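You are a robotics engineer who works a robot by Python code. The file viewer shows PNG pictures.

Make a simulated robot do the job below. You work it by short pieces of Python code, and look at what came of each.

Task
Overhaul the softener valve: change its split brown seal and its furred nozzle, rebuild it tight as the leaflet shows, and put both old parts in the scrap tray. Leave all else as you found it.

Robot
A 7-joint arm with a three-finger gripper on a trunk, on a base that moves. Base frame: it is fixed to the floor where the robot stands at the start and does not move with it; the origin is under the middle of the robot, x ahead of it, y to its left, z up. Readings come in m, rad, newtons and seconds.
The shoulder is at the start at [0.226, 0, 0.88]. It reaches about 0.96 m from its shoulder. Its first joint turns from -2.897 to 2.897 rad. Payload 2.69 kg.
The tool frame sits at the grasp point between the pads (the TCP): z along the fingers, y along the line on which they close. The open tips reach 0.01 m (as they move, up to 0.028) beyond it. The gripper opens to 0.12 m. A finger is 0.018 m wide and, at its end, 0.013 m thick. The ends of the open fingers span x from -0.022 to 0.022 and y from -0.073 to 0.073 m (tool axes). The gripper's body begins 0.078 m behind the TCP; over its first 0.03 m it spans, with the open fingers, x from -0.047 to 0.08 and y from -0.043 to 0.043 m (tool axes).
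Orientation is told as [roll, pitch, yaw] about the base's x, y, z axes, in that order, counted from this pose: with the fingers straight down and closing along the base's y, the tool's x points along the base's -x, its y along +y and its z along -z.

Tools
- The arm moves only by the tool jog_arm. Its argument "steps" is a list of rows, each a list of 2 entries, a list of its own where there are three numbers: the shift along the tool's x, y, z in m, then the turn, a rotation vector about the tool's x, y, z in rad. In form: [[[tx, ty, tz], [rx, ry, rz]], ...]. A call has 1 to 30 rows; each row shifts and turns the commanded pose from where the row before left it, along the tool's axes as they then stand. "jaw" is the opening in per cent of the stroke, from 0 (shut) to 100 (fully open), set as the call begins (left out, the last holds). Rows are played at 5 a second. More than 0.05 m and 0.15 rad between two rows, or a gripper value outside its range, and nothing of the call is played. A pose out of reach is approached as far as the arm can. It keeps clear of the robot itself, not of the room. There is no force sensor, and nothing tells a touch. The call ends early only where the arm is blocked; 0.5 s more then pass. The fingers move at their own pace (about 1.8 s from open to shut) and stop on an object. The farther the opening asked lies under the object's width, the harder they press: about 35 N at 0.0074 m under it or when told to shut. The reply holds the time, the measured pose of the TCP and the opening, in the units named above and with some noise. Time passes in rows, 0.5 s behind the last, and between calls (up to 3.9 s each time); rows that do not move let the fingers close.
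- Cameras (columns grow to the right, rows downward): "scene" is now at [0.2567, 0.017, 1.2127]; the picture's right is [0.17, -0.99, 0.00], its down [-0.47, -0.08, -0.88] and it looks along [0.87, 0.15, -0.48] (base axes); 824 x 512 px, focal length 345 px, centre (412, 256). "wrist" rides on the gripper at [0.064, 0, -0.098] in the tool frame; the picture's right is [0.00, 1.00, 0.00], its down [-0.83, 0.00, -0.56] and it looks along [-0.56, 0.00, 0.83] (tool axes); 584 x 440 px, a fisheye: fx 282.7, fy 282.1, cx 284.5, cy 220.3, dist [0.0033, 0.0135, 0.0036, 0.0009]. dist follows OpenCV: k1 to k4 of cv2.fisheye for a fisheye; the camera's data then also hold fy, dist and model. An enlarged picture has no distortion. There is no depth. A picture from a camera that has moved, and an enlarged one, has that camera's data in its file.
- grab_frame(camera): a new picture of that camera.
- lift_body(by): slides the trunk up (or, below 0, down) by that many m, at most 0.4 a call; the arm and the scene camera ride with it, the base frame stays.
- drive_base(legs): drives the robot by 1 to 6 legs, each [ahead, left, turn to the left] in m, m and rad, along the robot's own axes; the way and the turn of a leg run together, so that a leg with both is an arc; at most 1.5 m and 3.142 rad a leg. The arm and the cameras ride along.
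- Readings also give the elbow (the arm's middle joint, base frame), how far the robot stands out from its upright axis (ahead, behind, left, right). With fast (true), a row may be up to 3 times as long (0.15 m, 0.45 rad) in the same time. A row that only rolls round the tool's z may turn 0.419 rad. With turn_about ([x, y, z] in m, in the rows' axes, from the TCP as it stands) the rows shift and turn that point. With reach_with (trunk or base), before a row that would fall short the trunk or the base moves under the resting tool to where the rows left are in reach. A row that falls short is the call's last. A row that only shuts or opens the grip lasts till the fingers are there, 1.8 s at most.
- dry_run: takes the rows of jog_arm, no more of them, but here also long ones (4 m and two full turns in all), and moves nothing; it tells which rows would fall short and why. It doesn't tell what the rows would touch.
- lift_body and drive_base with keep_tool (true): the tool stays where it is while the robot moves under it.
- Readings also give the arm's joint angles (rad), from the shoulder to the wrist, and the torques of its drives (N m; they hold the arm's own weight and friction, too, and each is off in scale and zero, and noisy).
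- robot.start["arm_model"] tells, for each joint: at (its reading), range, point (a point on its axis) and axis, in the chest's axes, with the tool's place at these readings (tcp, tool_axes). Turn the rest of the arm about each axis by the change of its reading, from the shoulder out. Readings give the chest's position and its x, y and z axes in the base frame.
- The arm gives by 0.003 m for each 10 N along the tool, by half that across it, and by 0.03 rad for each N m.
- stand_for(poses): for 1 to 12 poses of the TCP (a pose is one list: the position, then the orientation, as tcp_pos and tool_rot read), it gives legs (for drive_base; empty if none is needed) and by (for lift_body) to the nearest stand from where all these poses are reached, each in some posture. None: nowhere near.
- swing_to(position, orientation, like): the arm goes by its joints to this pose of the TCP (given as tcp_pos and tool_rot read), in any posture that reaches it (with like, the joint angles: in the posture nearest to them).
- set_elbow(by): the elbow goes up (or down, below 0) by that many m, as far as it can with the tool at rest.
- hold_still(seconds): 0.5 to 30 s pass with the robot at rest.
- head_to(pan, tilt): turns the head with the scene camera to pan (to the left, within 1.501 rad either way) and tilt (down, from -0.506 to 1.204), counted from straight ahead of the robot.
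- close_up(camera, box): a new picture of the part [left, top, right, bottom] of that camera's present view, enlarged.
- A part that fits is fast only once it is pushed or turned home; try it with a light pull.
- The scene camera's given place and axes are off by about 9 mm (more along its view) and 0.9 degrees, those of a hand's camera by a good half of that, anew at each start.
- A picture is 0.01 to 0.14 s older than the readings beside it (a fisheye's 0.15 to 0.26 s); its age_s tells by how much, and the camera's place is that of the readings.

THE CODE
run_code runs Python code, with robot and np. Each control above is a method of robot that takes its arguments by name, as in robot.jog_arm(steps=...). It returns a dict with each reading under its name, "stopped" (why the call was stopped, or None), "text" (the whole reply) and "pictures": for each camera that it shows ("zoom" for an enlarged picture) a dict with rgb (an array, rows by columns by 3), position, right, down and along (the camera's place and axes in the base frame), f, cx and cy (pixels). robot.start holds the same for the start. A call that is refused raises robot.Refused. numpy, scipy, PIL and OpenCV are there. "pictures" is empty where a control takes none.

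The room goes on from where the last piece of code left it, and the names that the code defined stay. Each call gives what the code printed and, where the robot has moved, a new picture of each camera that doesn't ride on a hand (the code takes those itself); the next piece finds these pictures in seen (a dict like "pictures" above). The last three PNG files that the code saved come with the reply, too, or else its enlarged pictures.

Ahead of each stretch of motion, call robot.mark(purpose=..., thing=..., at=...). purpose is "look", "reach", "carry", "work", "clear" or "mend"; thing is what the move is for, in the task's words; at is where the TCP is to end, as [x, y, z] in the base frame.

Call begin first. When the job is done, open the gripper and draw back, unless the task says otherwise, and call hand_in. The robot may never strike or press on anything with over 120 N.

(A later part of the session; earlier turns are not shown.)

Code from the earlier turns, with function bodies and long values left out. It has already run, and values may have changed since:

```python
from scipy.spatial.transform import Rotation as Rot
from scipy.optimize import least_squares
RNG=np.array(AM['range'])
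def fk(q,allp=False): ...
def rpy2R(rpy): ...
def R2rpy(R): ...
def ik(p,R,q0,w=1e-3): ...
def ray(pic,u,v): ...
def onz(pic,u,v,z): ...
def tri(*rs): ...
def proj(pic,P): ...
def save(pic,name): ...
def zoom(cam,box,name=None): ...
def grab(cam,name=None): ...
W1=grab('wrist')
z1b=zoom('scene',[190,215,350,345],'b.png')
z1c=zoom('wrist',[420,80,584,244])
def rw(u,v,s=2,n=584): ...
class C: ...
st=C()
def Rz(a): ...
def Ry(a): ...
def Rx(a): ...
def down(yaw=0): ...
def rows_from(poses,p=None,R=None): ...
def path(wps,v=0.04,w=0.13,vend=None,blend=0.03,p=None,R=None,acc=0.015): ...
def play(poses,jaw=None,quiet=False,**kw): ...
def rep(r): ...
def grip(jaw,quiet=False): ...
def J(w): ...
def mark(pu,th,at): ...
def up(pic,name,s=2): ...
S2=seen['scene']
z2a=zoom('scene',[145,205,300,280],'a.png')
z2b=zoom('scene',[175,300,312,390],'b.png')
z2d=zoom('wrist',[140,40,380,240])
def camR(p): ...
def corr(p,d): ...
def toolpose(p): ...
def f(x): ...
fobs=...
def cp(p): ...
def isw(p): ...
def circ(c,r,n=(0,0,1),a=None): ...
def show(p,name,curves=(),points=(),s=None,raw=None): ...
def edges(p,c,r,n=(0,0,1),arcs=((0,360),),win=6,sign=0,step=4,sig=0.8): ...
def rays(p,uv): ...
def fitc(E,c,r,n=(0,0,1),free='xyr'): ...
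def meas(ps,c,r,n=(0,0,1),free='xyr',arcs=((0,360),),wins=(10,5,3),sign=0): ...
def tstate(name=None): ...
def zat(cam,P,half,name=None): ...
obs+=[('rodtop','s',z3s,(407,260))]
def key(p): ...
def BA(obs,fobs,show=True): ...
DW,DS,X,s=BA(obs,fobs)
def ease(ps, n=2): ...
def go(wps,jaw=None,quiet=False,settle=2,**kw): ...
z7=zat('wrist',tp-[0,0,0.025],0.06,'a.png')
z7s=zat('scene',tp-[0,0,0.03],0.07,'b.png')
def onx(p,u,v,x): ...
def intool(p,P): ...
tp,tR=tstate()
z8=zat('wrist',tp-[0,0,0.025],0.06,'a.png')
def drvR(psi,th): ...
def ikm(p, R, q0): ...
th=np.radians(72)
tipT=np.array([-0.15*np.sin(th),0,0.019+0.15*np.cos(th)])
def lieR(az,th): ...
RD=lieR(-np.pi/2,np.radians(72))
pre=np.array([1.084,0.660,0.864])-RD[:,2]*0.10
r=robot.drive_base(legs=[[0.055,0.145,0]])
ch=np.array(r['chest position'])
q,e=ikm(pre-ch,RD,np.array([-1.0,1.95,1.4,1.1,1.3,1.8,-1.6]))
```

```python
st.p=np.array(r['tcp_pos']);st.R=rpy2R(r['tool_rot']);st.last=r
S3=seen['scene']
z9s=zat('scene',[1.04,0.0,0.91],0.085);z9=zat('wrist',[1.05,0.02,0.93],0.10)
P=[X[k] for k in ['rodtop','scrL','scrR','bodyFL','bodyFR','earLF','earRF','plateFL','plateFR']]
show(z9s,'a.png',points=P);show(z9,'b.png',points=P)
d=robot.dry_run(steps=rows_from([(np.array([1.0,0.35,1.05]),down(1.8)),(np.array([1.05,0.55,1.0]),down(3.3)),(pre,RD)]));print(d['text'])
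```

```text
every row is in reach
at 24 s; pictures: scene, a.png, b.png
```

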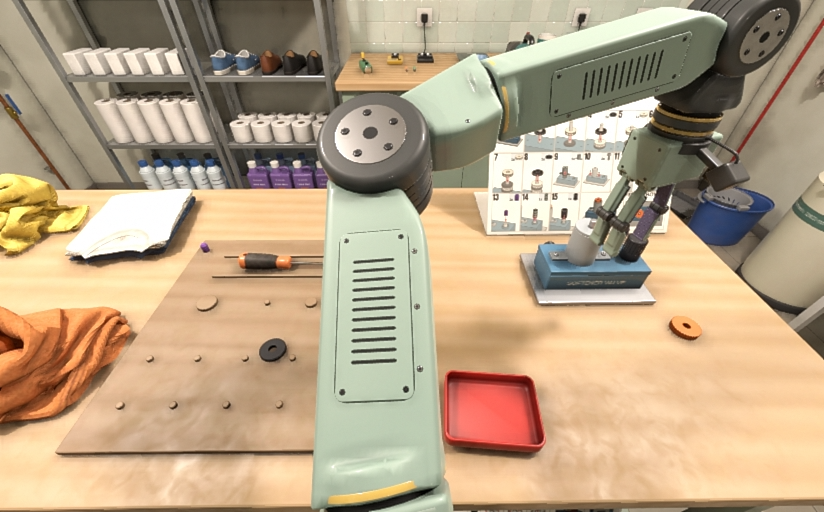

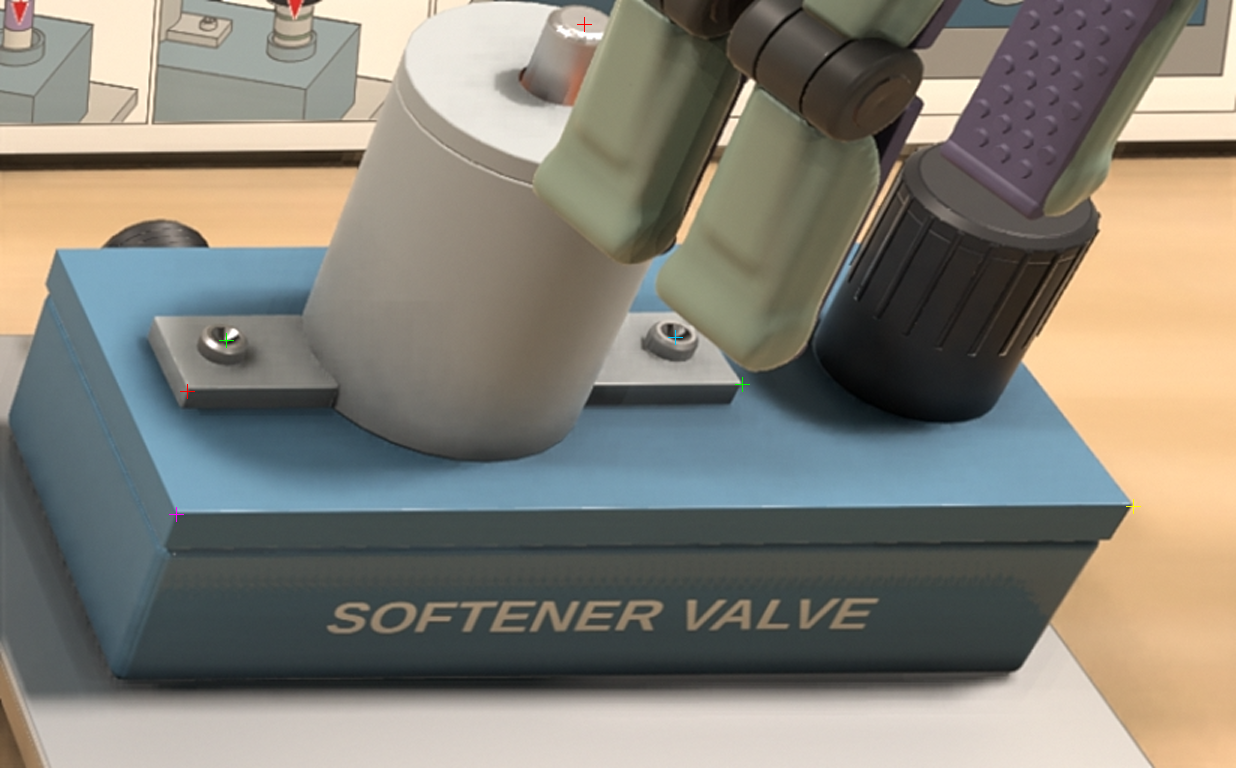

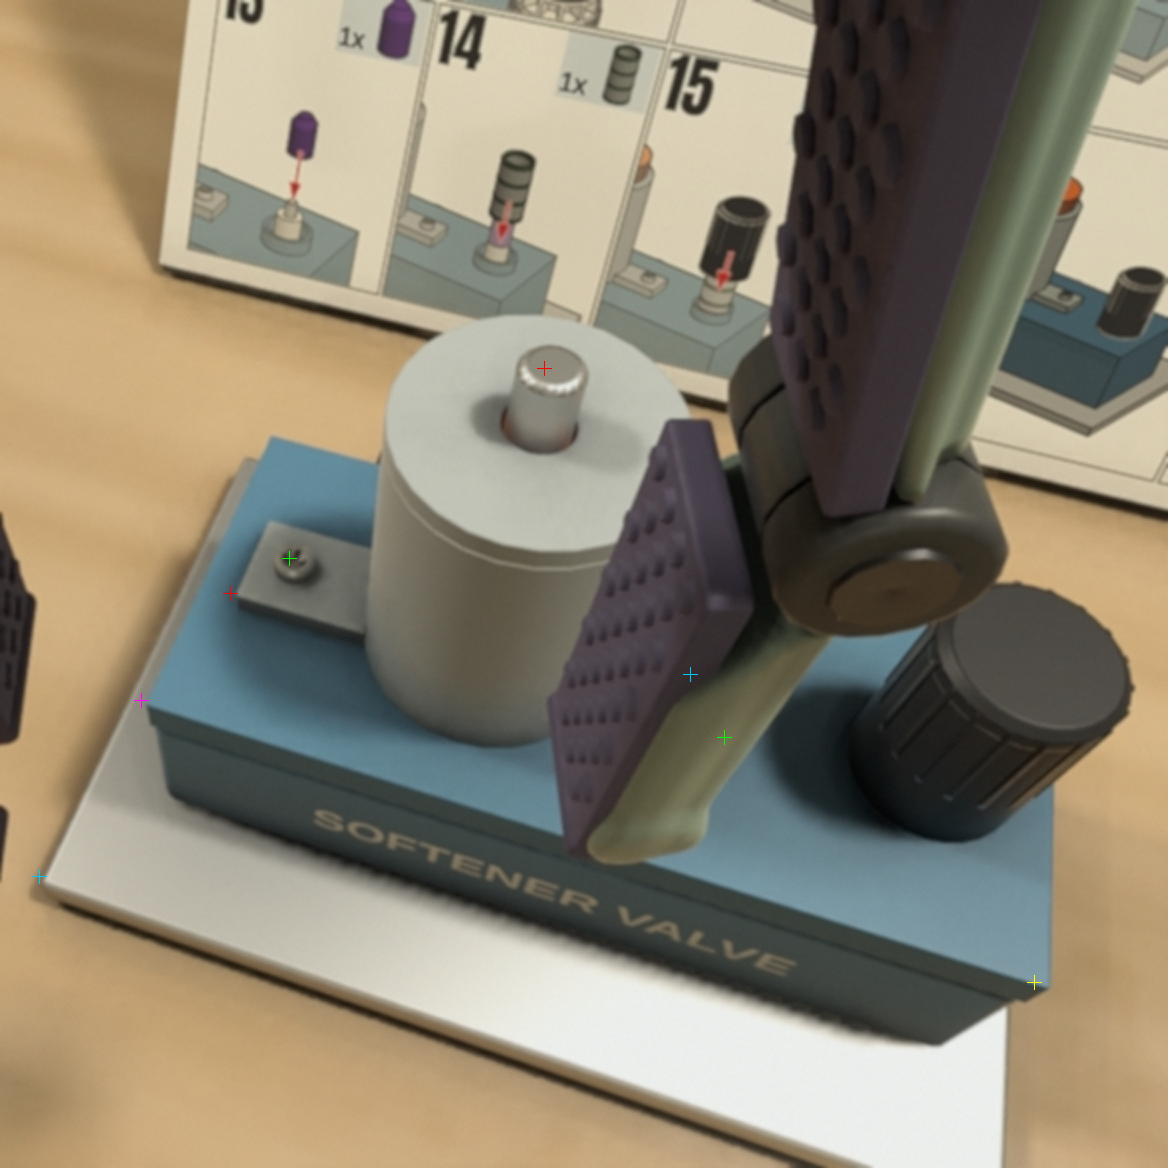

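```python
def sc(u,v,s=1.5): return ((u+0.5)/s-0.5,(v+0.5)/s-0.5)
for n,u in [('rodtop',(552,365)),('scrL',(294,558)),('earLF',(237,596)),('earLB',(273,521)),('bodyFL',(148,705)),('bodyBL',(271,436)),('bodyFR',(1051,986)),('plateFL',(44,880))]: obs.append((n,'w',z9,rw(*u)))
for n,u in [('scrL',(225,337)),('scrR',(675,333)),('earLF',(188,390)),('earLB',(155,316)),('earRF',(741,383)),('bodyFL',(176,512)),('bodyFR',(1133,504)),('bodyBL',(56,249))]: obs.append((n,'s',z9s,sc(*u)))
obs+=[('plateFR','w',z7,rw(444,228)),('plateFR','s',z7s,(214,88)),('plateFR','w',z8,rw(443,160))]
DW,DS,X,s=BA(obs,fobs)
def swing(p,R,like):
    r=robot.swing_to(position=[float(x) for x in p],orientation=[float(x) for x in R2rpy(R)],like=[float(x) for x in like])
    st.p=np.array(p,float);st.R=R.copy();st.last=r;st.log.append((st.p.copy(),st.R.copy(),r));rep(r);print(r['stopped'],'elbow',r['elbow']);return r
r=swing(pre,RD,q)
tstate('a.png')
z10=zat('wrist',[1.084,0.62,0.86],0.10,'b.png');z10s=zat('scene',[1.084,0.62,0.88],0.09,'c.png')
```

```text
39.52557273786676 [-0.0008  0.0028  0.0061  0.006  -0.0079  0.0047] [-0.0017 -0.0032 -0.0015  0.0018  0.0025 -0.0009] [0.0218 0.0041 0.0088 0.0295 0.0262]
bodyBL [1.0936 0.0921 0.8995]
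bodyFL [1.0146 0.0912 0.899 ]
bodyFR [ 1.0165 -0.0932  0.8995]
earLB [1.0651 0.0817 0.9054]
earLF [1.0436 0.0817 0.9047]
earRB [ 1.0661 -0.0277  0.9058]
earRF [ 1.0445 -0.0276  0.9057]
holdA [0.7944 0.408  0.8556]
holdB [0.7947 0.4584 0.8544]
peg1 [0.7938 0.5327 0.8525]
peg2 [0.8685 0.533  0.8528]
plateFL [0.9856 0.1103 0.8497]
plateFR [ 0.9879 -0.1081  0.8493]
rodtop [1.0553 0.0267 0.9847]
scrL [1.0544 0.0718 0.9088]
scrR [ 1.0554 -0.0179  0.909 ]
tabR [ 0.6836 -0.3233  0.8376]
[ 0.459  -0.1008  1.1349] [ 0.1 -0.1  0.1  0.2  0.1 -0.2]
[0.7235 0.117  1.2745] [-0.3 -0.2 -0.3  0.6 -0.7  0.2]
[ 0.8661 -0.1318  0.9818] [ 0.4  0.2 -0.1 -0.1  0.2 -0. ]
[ 0.8664 -0.1299  0.9666] [ 0.   0.1 -0.  -0.1  0.   0. ]
[0.8957 0.0151 1.1436] [ 0.7  0.2  0.8 -0.6  0.9  0.6]
[0.9911 0.0268 1.1001] [-0.5 -0.  -0.1 -0.2 -0.5 -0.1]
[0.9926 0.0251 1.0978] [ 0.3  1.3 -0.3  0.1  0.3 -1.7]
[1.0005 0.026  1.1496] [ 0.3  0.7 -3.   3.3 -0.5  0.3]
res bodyFL s [ 2.2139 -0.0191]
res bodyFR w [1.9687 0.067 ]
res plateFR s [2.1063 0.5282]
t 28.2 cmd [1.084  0.6909 0.9591] err mm [-0.1 -0.5  0.5] rot err [-0.005 -0.002 -0.003] w 0.0564 
   q [-0.984, 1.778, 1.466, 0.639, 1.213, 1.888, -1.326] tau [0.43, 25.27, -6.02, -0.09, -0.56, 0.12, 0.02]
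None elbow [0.7629, 0.6172, 1.1004]
cam-tool [1.085  0.691  0.9584] err mm [ 1.02  0.14 -0.73] rot err mrad [-0.4 -0.7 -1.4]
at 28 s; pictures: scene, a.png, b.png, c.png
```

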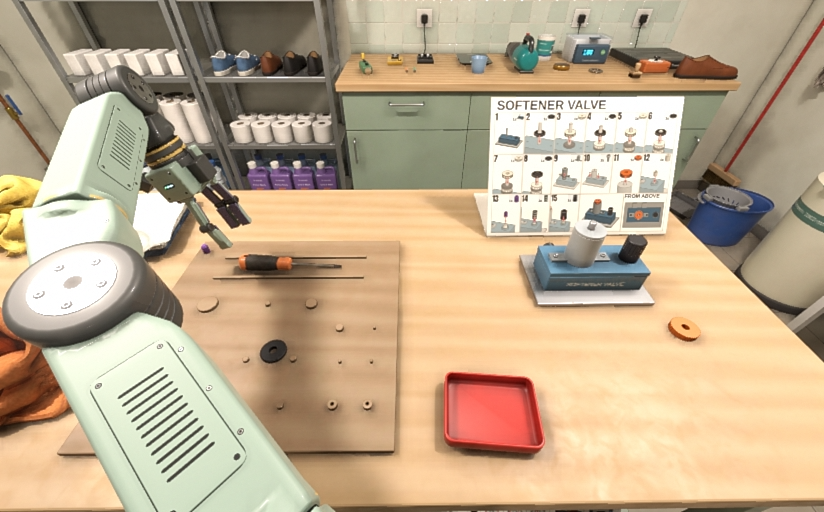

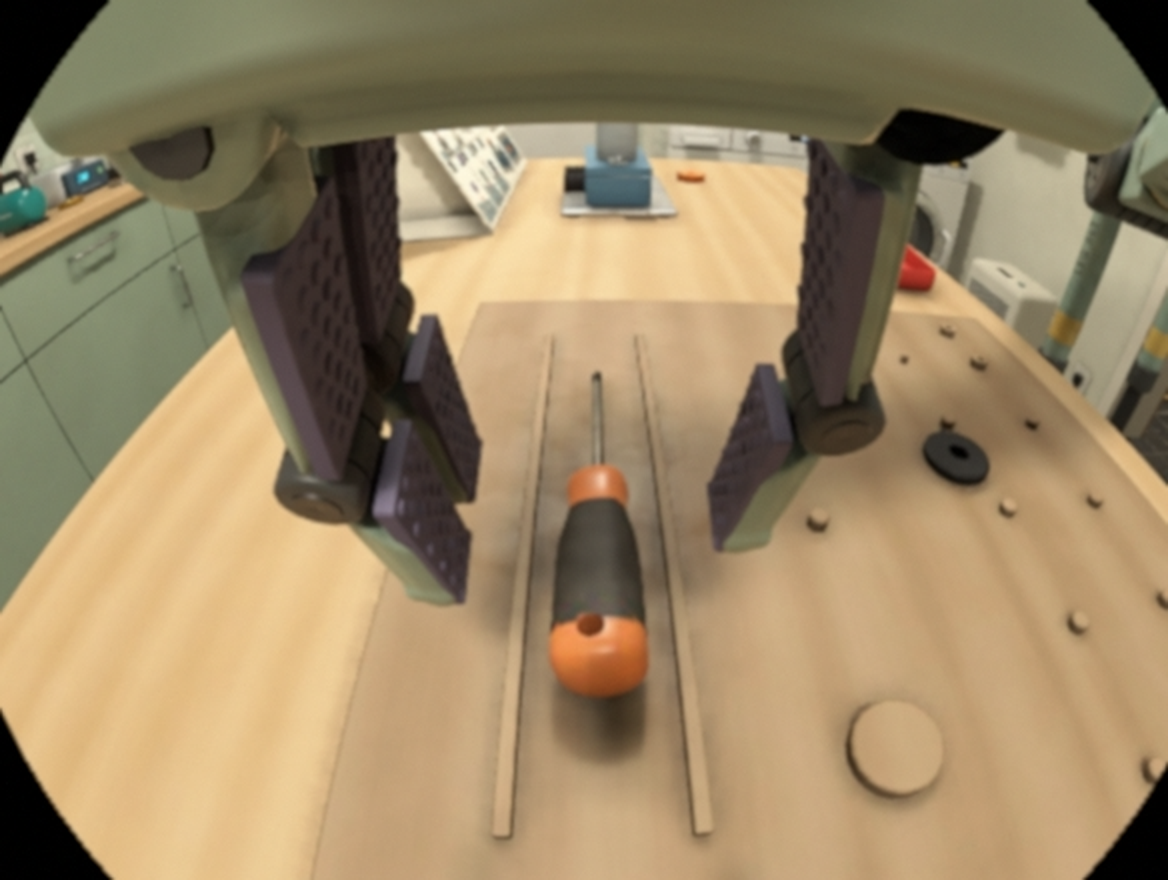

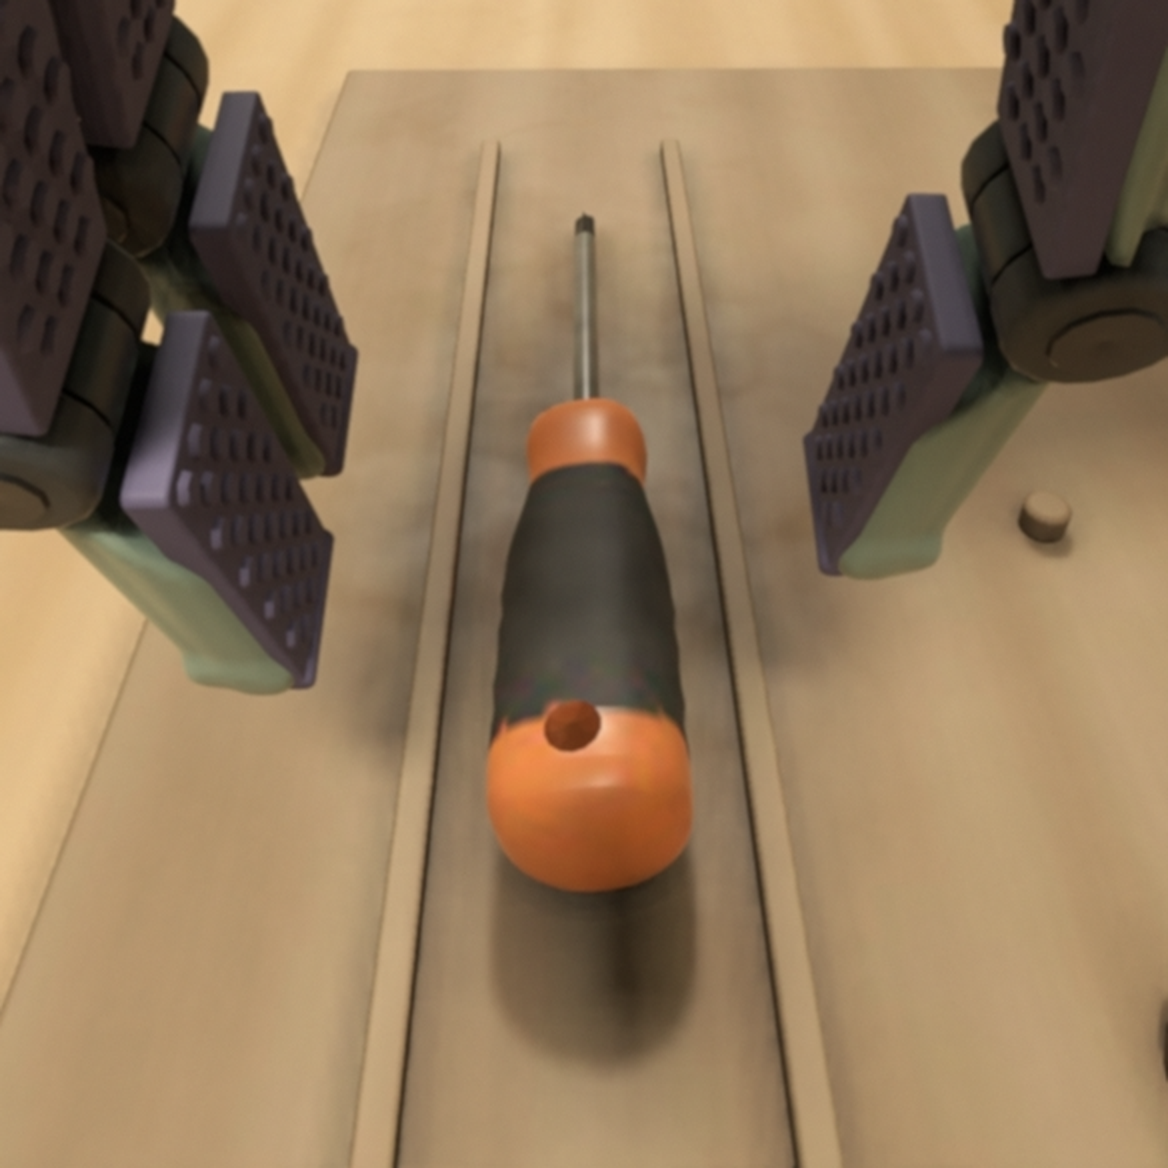

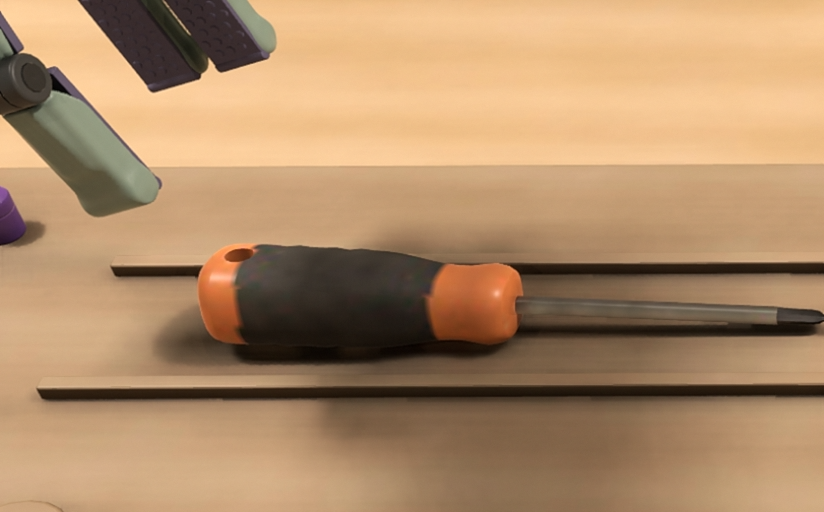

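```python
z11s=zoom('scene',[290,235,410,310],'a.png')
z11t=zoom('scene',[255,315,395,420],'b.png')
z11w=zoom('wrist',[25,165,145,285]);up(z11w,'c.png')
```

```text
at 28 s; pictures: a.png, b.png, c.png
```

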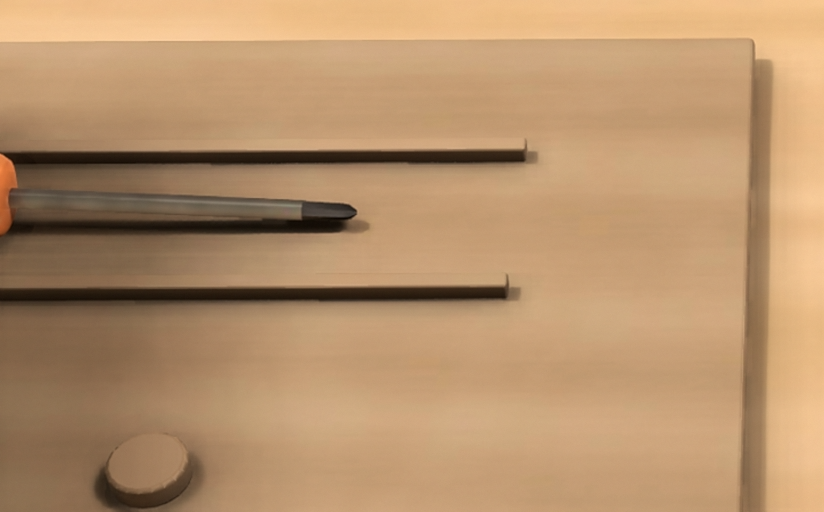

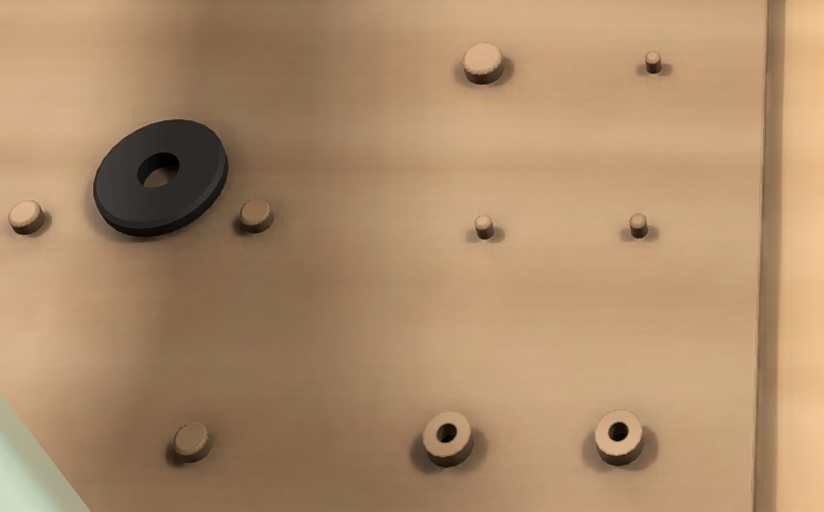

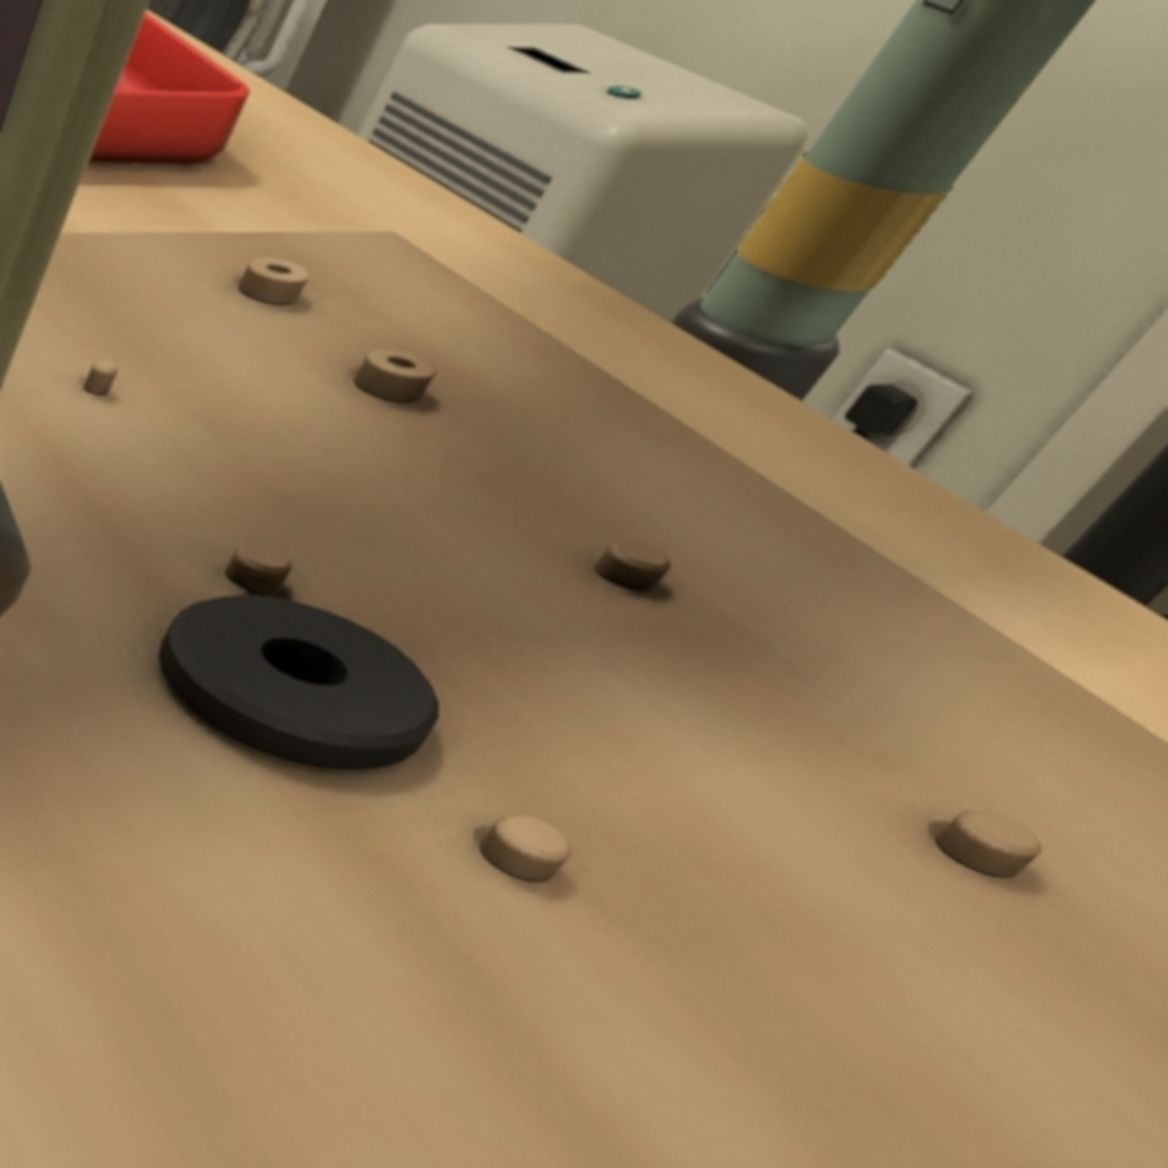

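```python
z12=zoom('wrist',[250,225,320,295]);up(z12,'a.png')
z12b=zoom('wrist',[230,310,315,395]);up(z12b,'b.png')
z12c=zoom('scene',[520,215,660,310],'c.png')
```

```text
at 28 s; pictures: a.png, b.png, c.png
```

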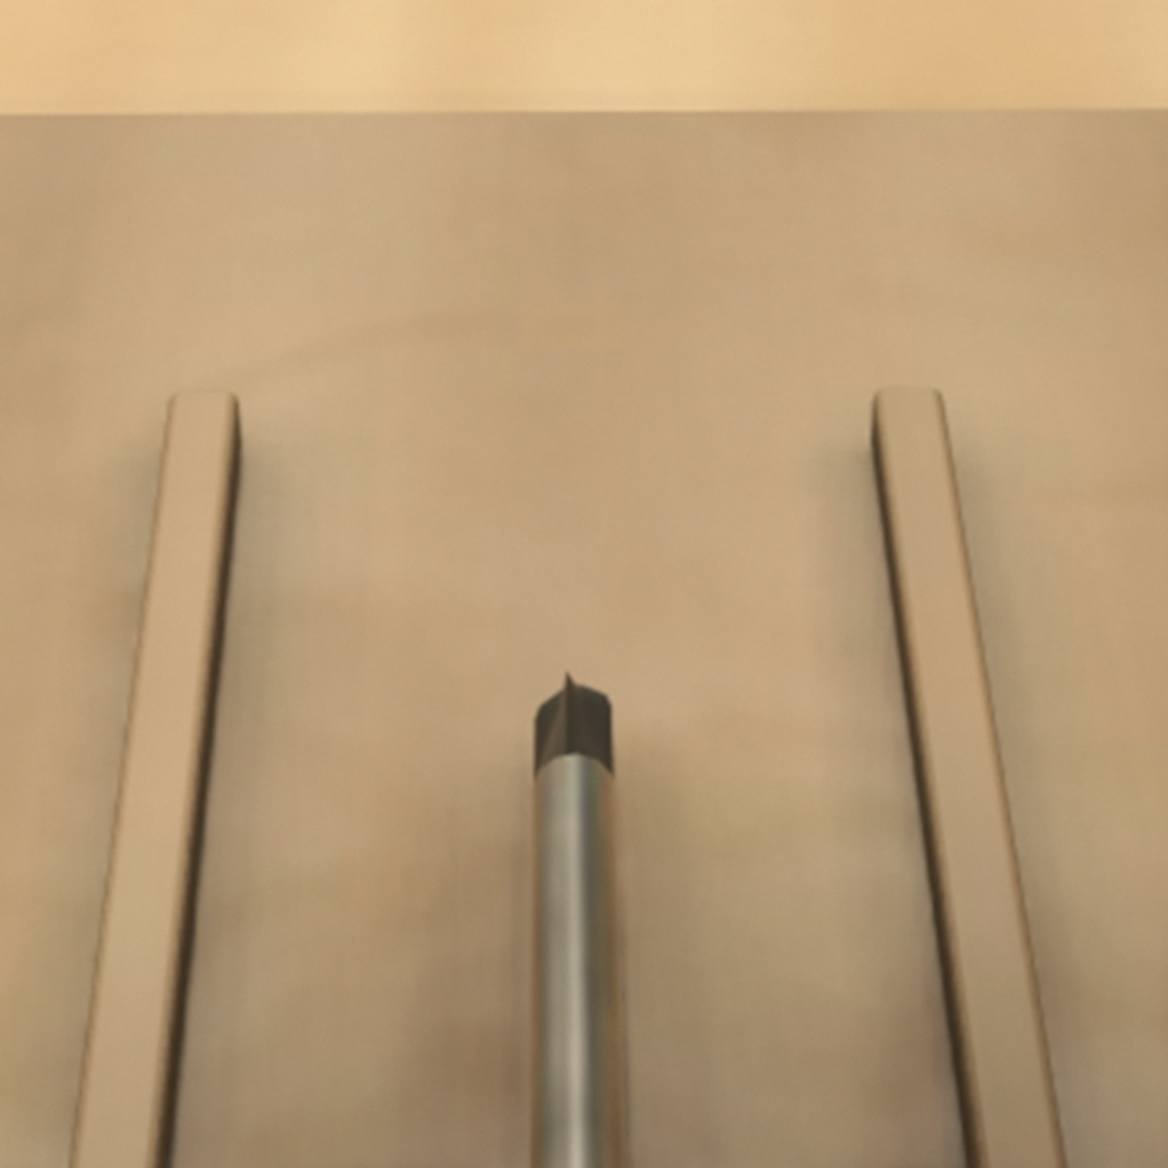

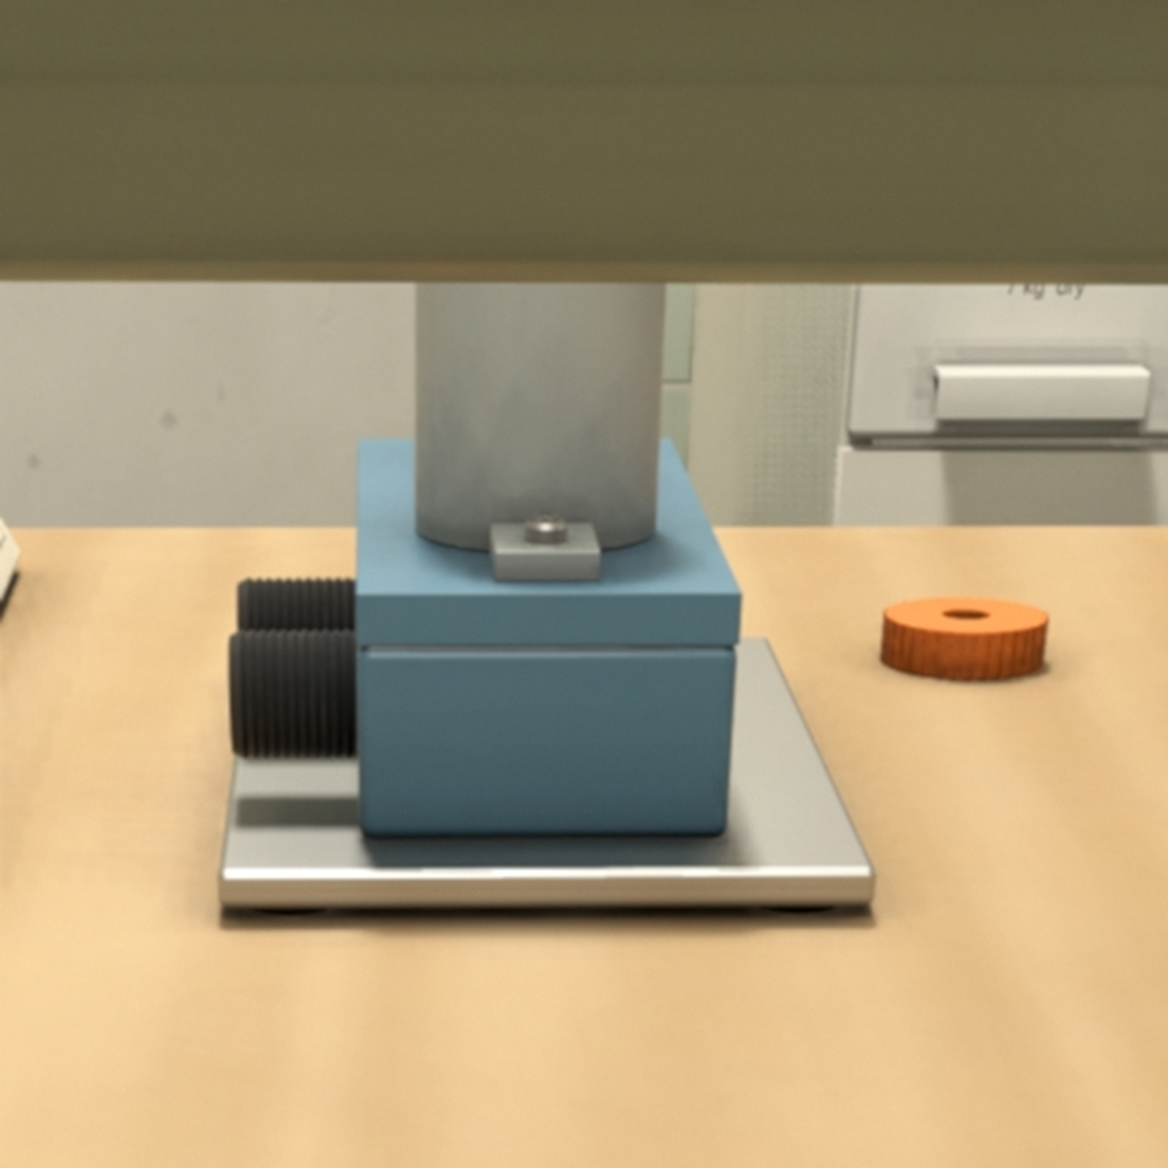

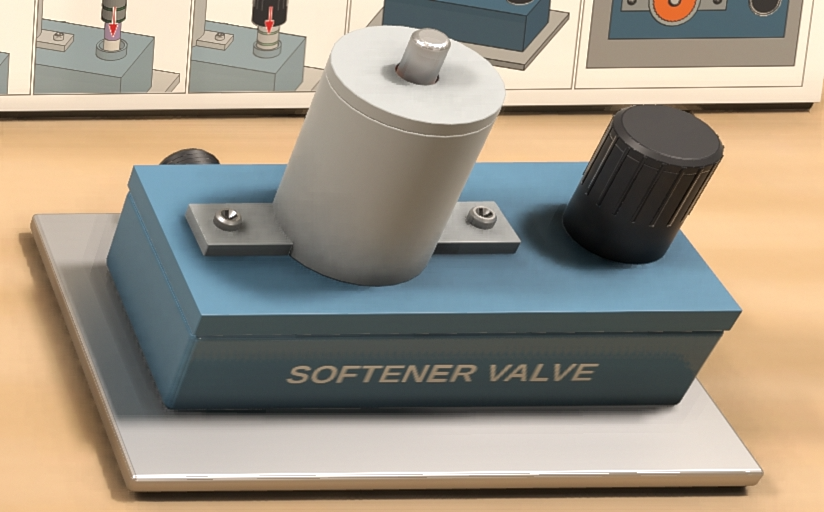

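```python
obs+=[('holdA','w',z11w,rw(278,269)),('holdB','w',z11w,rw(401,362)),('holdA','s',z11t,(619,431)),('holdB','s',z11t,(447,432)),
('sealN','w',z11w,rw(305,661)),('sealN','s',z11t,(158,170)),('sealN','s',z2b,(201,136)),
('boardFR','w',z11w,rw(396,232)),('boardBR','w',z10,rw(349,71)),('boardBR','s',z11s,(754,39)),('boardBR','s',z1b,(713,47)),('boardFR','w',z1c,rw(735,397)),
('railB','w',z12,rw(205,391)),('railF','w',z12,rw(907,388)),('railB','s',z11s,(526,144)),('railF','s',z11s,(508,280)),
('bodyBL','w',z12b,rw(357,594)),('bodyFL','w',z12b,rw(740,593)),('bodyFR','w',z12b,rw(671,439)),('bodyBR','w',z12b,rw(358,440)),('bodyBR','w',z2d,rw(941,423)),('earLF','w',z12b,rw(600,551)),('earLB','w',z12b,rw(492,551)),('plateFL','w',z12b,rw(872,870)),('plateFR','w',z12b,rw(766,639)),
('rodtop','s',z12c,(431,37)),('bodyFL','s',z12c,(202,315)),('bodyFR','s',z12c,(741,310)),
('wheelP','w',z12b,rw(965,614)),('wheelP','w',z8,rw(583,501))]
DW,DS,X,s=BA(obs,fobs)
ROD=X['rodtop'].copy()
def plane_from(p,u1,u2):
    o,a=ray(cp(p),*u1);_,b=ray(cp(p),*u2);n=np.cross(a,b);return o,n/np.linalg.norm(n)
def hit(rr,pl): o,d=rr;return o+d*((pl[0]-o)@pl[1])/(d@pl[1])
pl=plane_from(z10,rw(584,220),rw(590,850))
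DRV={k:hit(ray(cp(p),*u),pl) for k,(p,u) in dict(tip=(z11s,(357,211)),black=(z11s,(302,210)),sh0=(z10s,(517,305)),neck=(z10s,(436,302)),mid=(z10s,(330,296)),butt=(z10s,(203,292))).items()}
print(DRV)
for u in [(330,247),(330,347)]: print(hit(ray(cp(z10s),*u),pl))
print('width',[onz(cp(z10),*rw(*u),DRV['mid'][2]) for u in [(488,780),(692,790),(497,640),(680,640),(512,530),(662,530)]])
```

```text
53.134094060302345 [-0.0009  0.0024  0.0073  0.0056 -0.0075  0.0061] [-0.0019 -0.0047 -0.0008 -0.0007  0.0024  0.0006] [0.0217 0.0041 0.0088 0.0293 0.0266]
boardBR [1.1738 0.3709 0.8472]
boardFR [0.7344 0.3678 0.8466]
bodyBL [1.0946 0.0921 0.8979]
bodyBR [ 1.0965 -0.0933  0.8974]
bodyFL [1.0153 0.0912 0.8978]
bodyFR [ 1.017  -0.0932  0.8979]
earLB [1.066  0.0818 0.9039]
earLF [1.0442 0.0817 0.9037]
earRB [ 1.0667 -0.0278  0.9044]
earRF [ 1.0451 -0.0277  0.9044]
holdA [0.7952 0.4087 0.8549]
holdB [0.795  0.4587 0.855 ]
peg1 [0.7947 0.5334 0.8524]
peg2 [0.8692 0.5336 0.8527]
plateFL [0.9863 0.1105 0.8485]
plateFR [ 0.9882 -0.108   0.8481]
railB [1.1142 0.4401 0.8538]
railF [1.0543 0.4396 0.8536]
rodtop [1.056  0.0267 0.9835]
scrL [1.0551 0.0718 0.9076]
scrR [ 1.056  -0.0179  0.9076]
sealN [0.883  0.5688 0.8562]
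tabR [ 0.6834 -0.3227  0.8369]
wheelP [ 0.9308 -0.1293  0.8497]
[ 0.459  -0.1008  1.1349] [ 0.2 -0.2  0.1  0.5  0.4 -0.4]
[0.7235 0.117  1.2745] [-0.2 -0.1 -0.8  0.7 -0.5  0.2]
[ 0.8661 -0.1318  0.9818] [ 0.4  0.1 -0.1 -0.1  0.3 -0. ]
[ 0.8664 -0.1299  0.9666] [ 0.1  0.2  0.1 -0.1  0.1 -0. ]
[0.8957 0.0151 1.1436] [ 0.5  0.3  0.9 -0.7  0.8  0.6]
[0.9911 0.0268 1.1001] [-0.5  0.2 -0.1 -0.3 -0.5 -0.1]
[0.9926 0.0251 1.0978] [ 0.3  1.6 -0.3  0.3  0.1 -1.8]
[1.0005 0.026  1.1496] [ 0.3  1.1 -3.   3.9 -1.   0.2]
[1.0851 0.7819 1.0324] [-0.2  0.2  0.3 -0.6 -0.4  0.5]
res bodyFL s [2.3018 0.1548]
res bodyFR w [2.0267 0.0879]
res plateFR s [2.2544 0.2979]
{'tip': array([1.0835, 0.488 , 0.8538]), 'black': array([1.0835, 0.5045, 0.8543]), 'sh0': array([1.0834, 0.5907, 0.8593]), 'neck': array([1.0834, 0.6174, 0.8608]), 'mid': array([1.0834, 0.652 , 0.8636]), 'butt': array([1.0833, 0.6936, 0.8655])}
[1.0835 0.6458 0.8851]
[1.0832 0.6587 0.8402]
width [array([1.0997, 0.678 , 0.8636]), array([1.0668, 0.68  , 0.8636]), array([1.0998, 0.6507, 0.8636]), array([1.0667, 0.6509, 0.8636]), array([1.0984, 0.6242, 0.8636]), array([1.0684, 0.6244, 0.8636])]
at 28 s; pictures: none, as the robot has not moved
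```

```python
CH=np.array(st.last['chest position'])
def ike(p,R,q0,ez=1.08,we=0.03):
    mid=RNG.mean(1);half=(RNG[:,1]-RNG[:,0])/2
    def f(q):
        pp,RR,P=fk(q,True)
        return np.r_[pp+CH-p,0.3*Rot.from_matrix(RR@R.T).as_rotvec(),1e-3*(q-q0),1e-3*((q-mid)/half)**10,we*min(0,P[3][2]+CH[2]-ez)]
    s=least_squares(f,np.clip(q0,RNG[:,0]+1e-3,RNG[:,1]-1e-3),bounds=(RNG[:,0],RNG[:,1]))
    return s.x,np.linalg.norm(s.fun[:6])
for thd in (79,45):
  th=np.radians(thd);tipT=np.array([-0.167*np.sin(th),0,0.021+0.167*np.cos(th)])
  for S in ([1.055,0.072,0.906],[1.055,-0.018,0.906]):
    print(thd,S)
    R=drvR(np.radians(-45),th);qc,e=ike(np.array(S)-R@tipT,R,np.array([-0.5,1.9,1.3,2.0,2.0,1.0,-0.8]))
    out={}
    for sg in (1,-1):
        q=qc.copy()
        for k in range(0,14):
            psi=-45+sg*15*k;R=drvR(np.radians(psi),th);q,e=ike(np.array(S)-R@tipT,R,q)
            if e>1.5e-3: break
            out[psi]=q
    for psi in sorted(out): print(psi,np.round(out[psi],2),np.round(fk(out[psi],True)[2][3]+CH,2))
```

```text
79 [1.055, 0.072, 0.906]
-135 [-0.12  1.9   2.19  0.62  2.68 -1.96 -1.43] [0.89 0.36 1.12]
-120 [-0.4   2.03  2.07  1.09  2.69 -1.54 -1.39] [0.86 0.44 1.17]
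-105 [-0.63  2.06  1.9   1.43  2.72 -1.15 -1.42] [0.82 0.51 1.18]
-90 [-0.81  2.07  1.76  1.71  2.69 -0.76 -1.43] [0.78 0.55 1.19]
-75 [-0.94  2.08  1.65  1.95  2.57 -0.37 -1.38] [0.75 0.58 1.2 ]
-60 [-0.99  1.95  1.49  2.14  2.28  0.11 -1.09] [0.75 0.6  1.16]
-45 [-0.88  1.71  1.33  2.28  2.46  0.7  -1.18] [0.79 0.6  1.08]
-30 [-0.74  1.74  1.32  2.34  2.61  1.13 -1.41] [0.82 0.56 1.09]
-15 [-0.56  1.86  1.39  2.3   2.61  1.49 -1.62] [0.85 0.5  1.13]
0 [-0.35  1.96  1.47  2.19  2.54  1.79 -1.77] [0.86 0.43 1.16]
15 [-0.15  2.08  1.62  2.01  2.36  1.97 -1.93] [0.86 0.36 1.2 ]
79 [1.055, -0.018, 0.906]
-135 [0.15 1.71 1.6  0.22 0.09 2.   1.51] [0.89 0.26 1.07]
-120 [-0.28  1.72  1.54  1.    0.1   1.39  1.42] [0.89 0.41 1.08]
-105 [-0.49  1.72  1.48  1.37  0.19  0.98  1.3 ] [0.87 0.48 1.08]
-90 [-0.63  1.69  1.43  1.66  0.42  0.61  1.03] [0.85 0.53 1.07]
-75 [-0.7   1.68  1.39  1.9   1.15  0.34  0.26] [0.84 0.55 1.07]
-60 [-0.71  1.81  1.44  2.07  2.33  0.38 -1.06] [0.83 0.55 1.11]
-45 [-0.6   1.71  1.36  2.17  2.56  0.86 -1.27] [0.85 0.52 1.08]
-30 [-0.46  1.8   1.4   2.19  2.65  1.23 -1.5 ] [0.87 0.47 1.11]
-15 [-0.27  1.91  1.48  2.11  2.61  1.56 -1.66] [0.87 0.4  1.14]
0 [-0.07  1.97  1.57  1.96  2.53  1.82 -1.78] [0.87 0.33 1.16]
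15 [ 0.13  2.07  1.74  1.74  2.35  1.96 -1.91] [0.85 0.27 1.19]
30 [ 0.36  2.16  2.02  1.47  2.09  2.01 -2.02] [0.82 0.21 1.21]
45 [1.055, 0.072, 0.906]
-135 [-0.15  1.86  1.38  0.71  0.67  1.94  1.45] [0.88 0.36 1.13]
-120 [-0.31  1.73  1.12  1.04  0.88  1.75  1.09] [0.89 0.42 1.09]
-105 [-0.44  1.68  1.07  1.3   0.98  1.56  0.79] [0.87 0.47 1.08]
-90 [-0.54  1.68  1.07  1.51  1.09  1.38  0.49] [0.86 0.5  1.08]
-75 [-0.6   1.68  1.06  1.68  1.27  1.28  0.14] [0.85 0.52 1.08]
-60 [-0.62  1.7   1.05  1.82  1.48  1.27 -0.24] [0.85 0.53 1.09]
-45 [-0.63  1.81  1.11  1.91  1.62  1.25 -0.61] [0.84 0.52 1.12]
-30 [-0.57  1.87  1.13  1.94  1.76  1.38 -0.95] [0.84 0.5  1.14]
-15 [-0.46  1.9   1.16  1.92  1.86  1.57 -1.23] [0.85 0.47 1.15]
0 [-0.34  1.95  1.23  1.85  1.9   1.75 -1.47] [0.86 0.42 1.17]
15 [-0.22  2.03  1.34  1.72  1.87  1.87 -1.68] [0.86 0.38 1.19]
30 [-0.09  2.1   1.48  1.56  1.79  1.96 -1.86] [0.85 0.34 1.21]
45 [1.055, -0.018, 0.906]
-135 [0.21 1.89 1.51 0.26 0.7  2.01 1.54] [0.86 0.24 1.14]
-120 [-0.09  1.73  1.09  0.88  1.    1.73  1.05] [0.89 0.34 1.1 ]
-105 [-0.23  1.68  1.06  1.18  1.09  1.52  0.73] [0.89 0.4  1.08]
-90 [-0.33  1.68  1.08  1.41  1.21  1.35  0.4 ] [0.89 0.43 1.08]
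-75 [-0.38  1.68  1.07  1.58  1.41  1.28  0.04] [0.88 0.45 1.08]
-60 [-0.4   1.74  1.11  1.71  1.58  1.25 -0.34] [0.88 0.45 1.1 ]
-45 [-0.39  1.84  1.18  1.78  1.71  1.27 -0.71] [0.87 0.45 1.13]
-30 [-0.31  1.88  1.2   1.78  1.85  1.43 -1.02] [0.87 0.42 1.14]
-15 [-0.19  1.91  1.24  1.73  1.94  1.62 -1.27] [0.88 0.38 1.15]
0 [-0.07  1.96  1.32  1.63  1.97  1.78 -1.48] [0.87 0.33 1.17]
15 [ 0.07  2.03  1.45  1.47  1.92  1.88 -1.67] [0.86 0.29 1.18]
30 [ 0.22  2.09  1.63  1.26  1.82  1.96 -1.82] [0.84 0.24 1.2 ]
45 [ 0.4   2.13  1.88  0.99  1.68  2.   -1.91] [0.81 0.19 1.2 ]
60 [ 0.69  2.13  2.44  0.57  1.33  2.01 -1.89] [0.77 0.12 1.19]
at 28 s; pictures: none, as the robot has not moved
```

```python
CH0=CH.copy()
for dch in ([0,0,0],[0,0,0.017],[0,-0.07,0.017],[0,-0.13,0.017]):
    CH=CH0+dch;print('chest',CH)
    for P in ([1.056,0.072,1.095],[1.056,-0.018,1.095],[1.056,-0.018,1.11],[1.056,-0.069,1.02]):
        q,e=ike(np.array(P),down(2.0),np.array([-0.2,2.1,1.5,0.8,1.2,1.9,0]),ez=1.2)
        print('  ',P,np.round(q,2),round(e*1e3,2))
    q,e=ike(np.array([1.0835,0.657,0.882]),lieR(-np.pi/2,np.radians(84)),np.array(st.last['joint angles']));print('   pick',np.round(q,2),round(e*1e3,2))
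    q,e=ike(np.array([1.135,0.79,0.878]),down(0.9),np.array([-1,1.7,1.4,0.6,1.2,1.8,2.2]));print('   nozzle',np.round(q,2),round(e*1e3,2))
CH=CH0
```

```text
chest [0.4392 0.3453 1.0222]
   [1.056, 0.072, 1.095] [-0.1   2.07  1.46  1.03  1.18  1.91  0.11] 0.01
   [1.056, -0.018, 1.095] [0.24 2.08 1.65 0.67 1.18 1.92 0.18] 0.02
   [1.056, -0.018, 1.11] [0.28 2.09 1.65 0.59 1.2  1.96 0.22] 0.03
   [1.056, -0.069, 1.02] [0.34 2.06 1.96 0.68 0.98 1.73 0.17] 0.02
   pick [-1.12  1.74  1.56  1.12  1.32  1.65 -1.59] 0.01
   nozzle [-0.74  1.7   1.64  0.2   1.48  1.64  2.78] 20.13
chest [0.4392 0.3453 1.0392]
   [1.056, 0.072, 1.095] [-0.12  2.04  1.45  1.08  1.19  1.88  0.09] 0.01
   [1.056, -0.018, 1.095] [0.2  2.04 1.59 0.75 1.22 1.9  0.14] 0.01
   [1.056, -0.018, 1.11] [0.23 2.06 1.61 0.68 1.22 1.93 0.17] 0.02
   [1.056, -0.069, 1.02] [0.3  2.02 1.88 0.74 1.05 1.71 0.13] 0.01
   pick [-1.13  1.71  1.57  1.14  1.34  1.63 -1.59] 0.01
   nozzle [-0.74  1.68  1.64  0.2   1.48  1.62  2.78] 18.63
chest [0.4392 0.2753 1.0392]
   [1.056, 0.072, 1.095] [-0.33  2.04  1.39  1.24  1.17  1.88  0.12] 0.0
   [1.056, -0.018, 1.095] [-0.06  2.05  1.47  1.03  1.2   1.89  0.09] 0.01
   [1.056, -0.018, 1.11] [-0.04  2.07  1.48  0.98  1.19  1.91  0.11] 0.01
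   [1.056, -0.069, 1.02] [0.03 2.02 1.68 1.06 1.12 1.7  0.05] 0.0
   pick [-1.08  1.71  1.59  0.86  1.35  1.66 -1.37] 0.0
   nozzle [-0.81  1.67  1.61  0.2   1.53  1.55  2.86] 52.99
chest [0.4392 0.2153 1.0392]
   [1.056, 0.072, 1.095] [-0.48  2.04  1.35  1.33  1.15  1.88  0.18] 0.0
   [1.056, -0.018, 1.095] [-0.24  2.04  1.41  1.18  1.18  1.88  0.1 ] 0.01
   [1.056, -0.018, 1.11] [-0.23  2.06  1.41  1.14  1.17  1.91  0.12] 0.01
   [1.056, -0.069, 1.02] [-0.16  2.02  1.59  1.23  1.14  1.7   0.05] 0.0
   pick [-0.89  1.69  1.64  0.36  1.37  1.71 -1.06] 0.02
   nozzle [-0.87  1.66  1.6   0.2   1.54  1.48  2.91] 84.71
at 28 s; pictures: none, as the robot has not moved
```

```python
RP=lieR(-np.pi/2,np.radians(90))
tg=np.array([1.0828,0.645,0.8835])
mark('reach','screwdriver',tg)
r=go([(tg+[0,0.004,0.035],lieR(-np.pi/2,np.radians(87))),(tg,RP)],jaw=J(0.040),v=0.025,w=0.1)
tp,tR=tstate()
z13=zat('wrist',[1.0834,0.635,0.865],0.045,'a.png');z13s=zat('scene',[1.0834,0.635,0.87],0.04,'b.png')
```

```text
t 29.9 cmd [1.0828 0.645  0.8835] err mm [ 0.7 -1.5  1. ] rot err [-0.004  0.    -0.001] w 0.0399 
   q [-1.129, 1.765, 1.573, 1.229, 1.384, 1.634, -1.677] tau [0.17, 21.34, -9.24, -1.95, -0.17, 0.04, 0.01]
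cam-tool [1.0825 0.6449 0.8844] err mm [-0.29 -0.1   0.93] rot err mrad [-2.1 -0.   0.2]
at 30 s; pictures: scene, a.png, b.png
```

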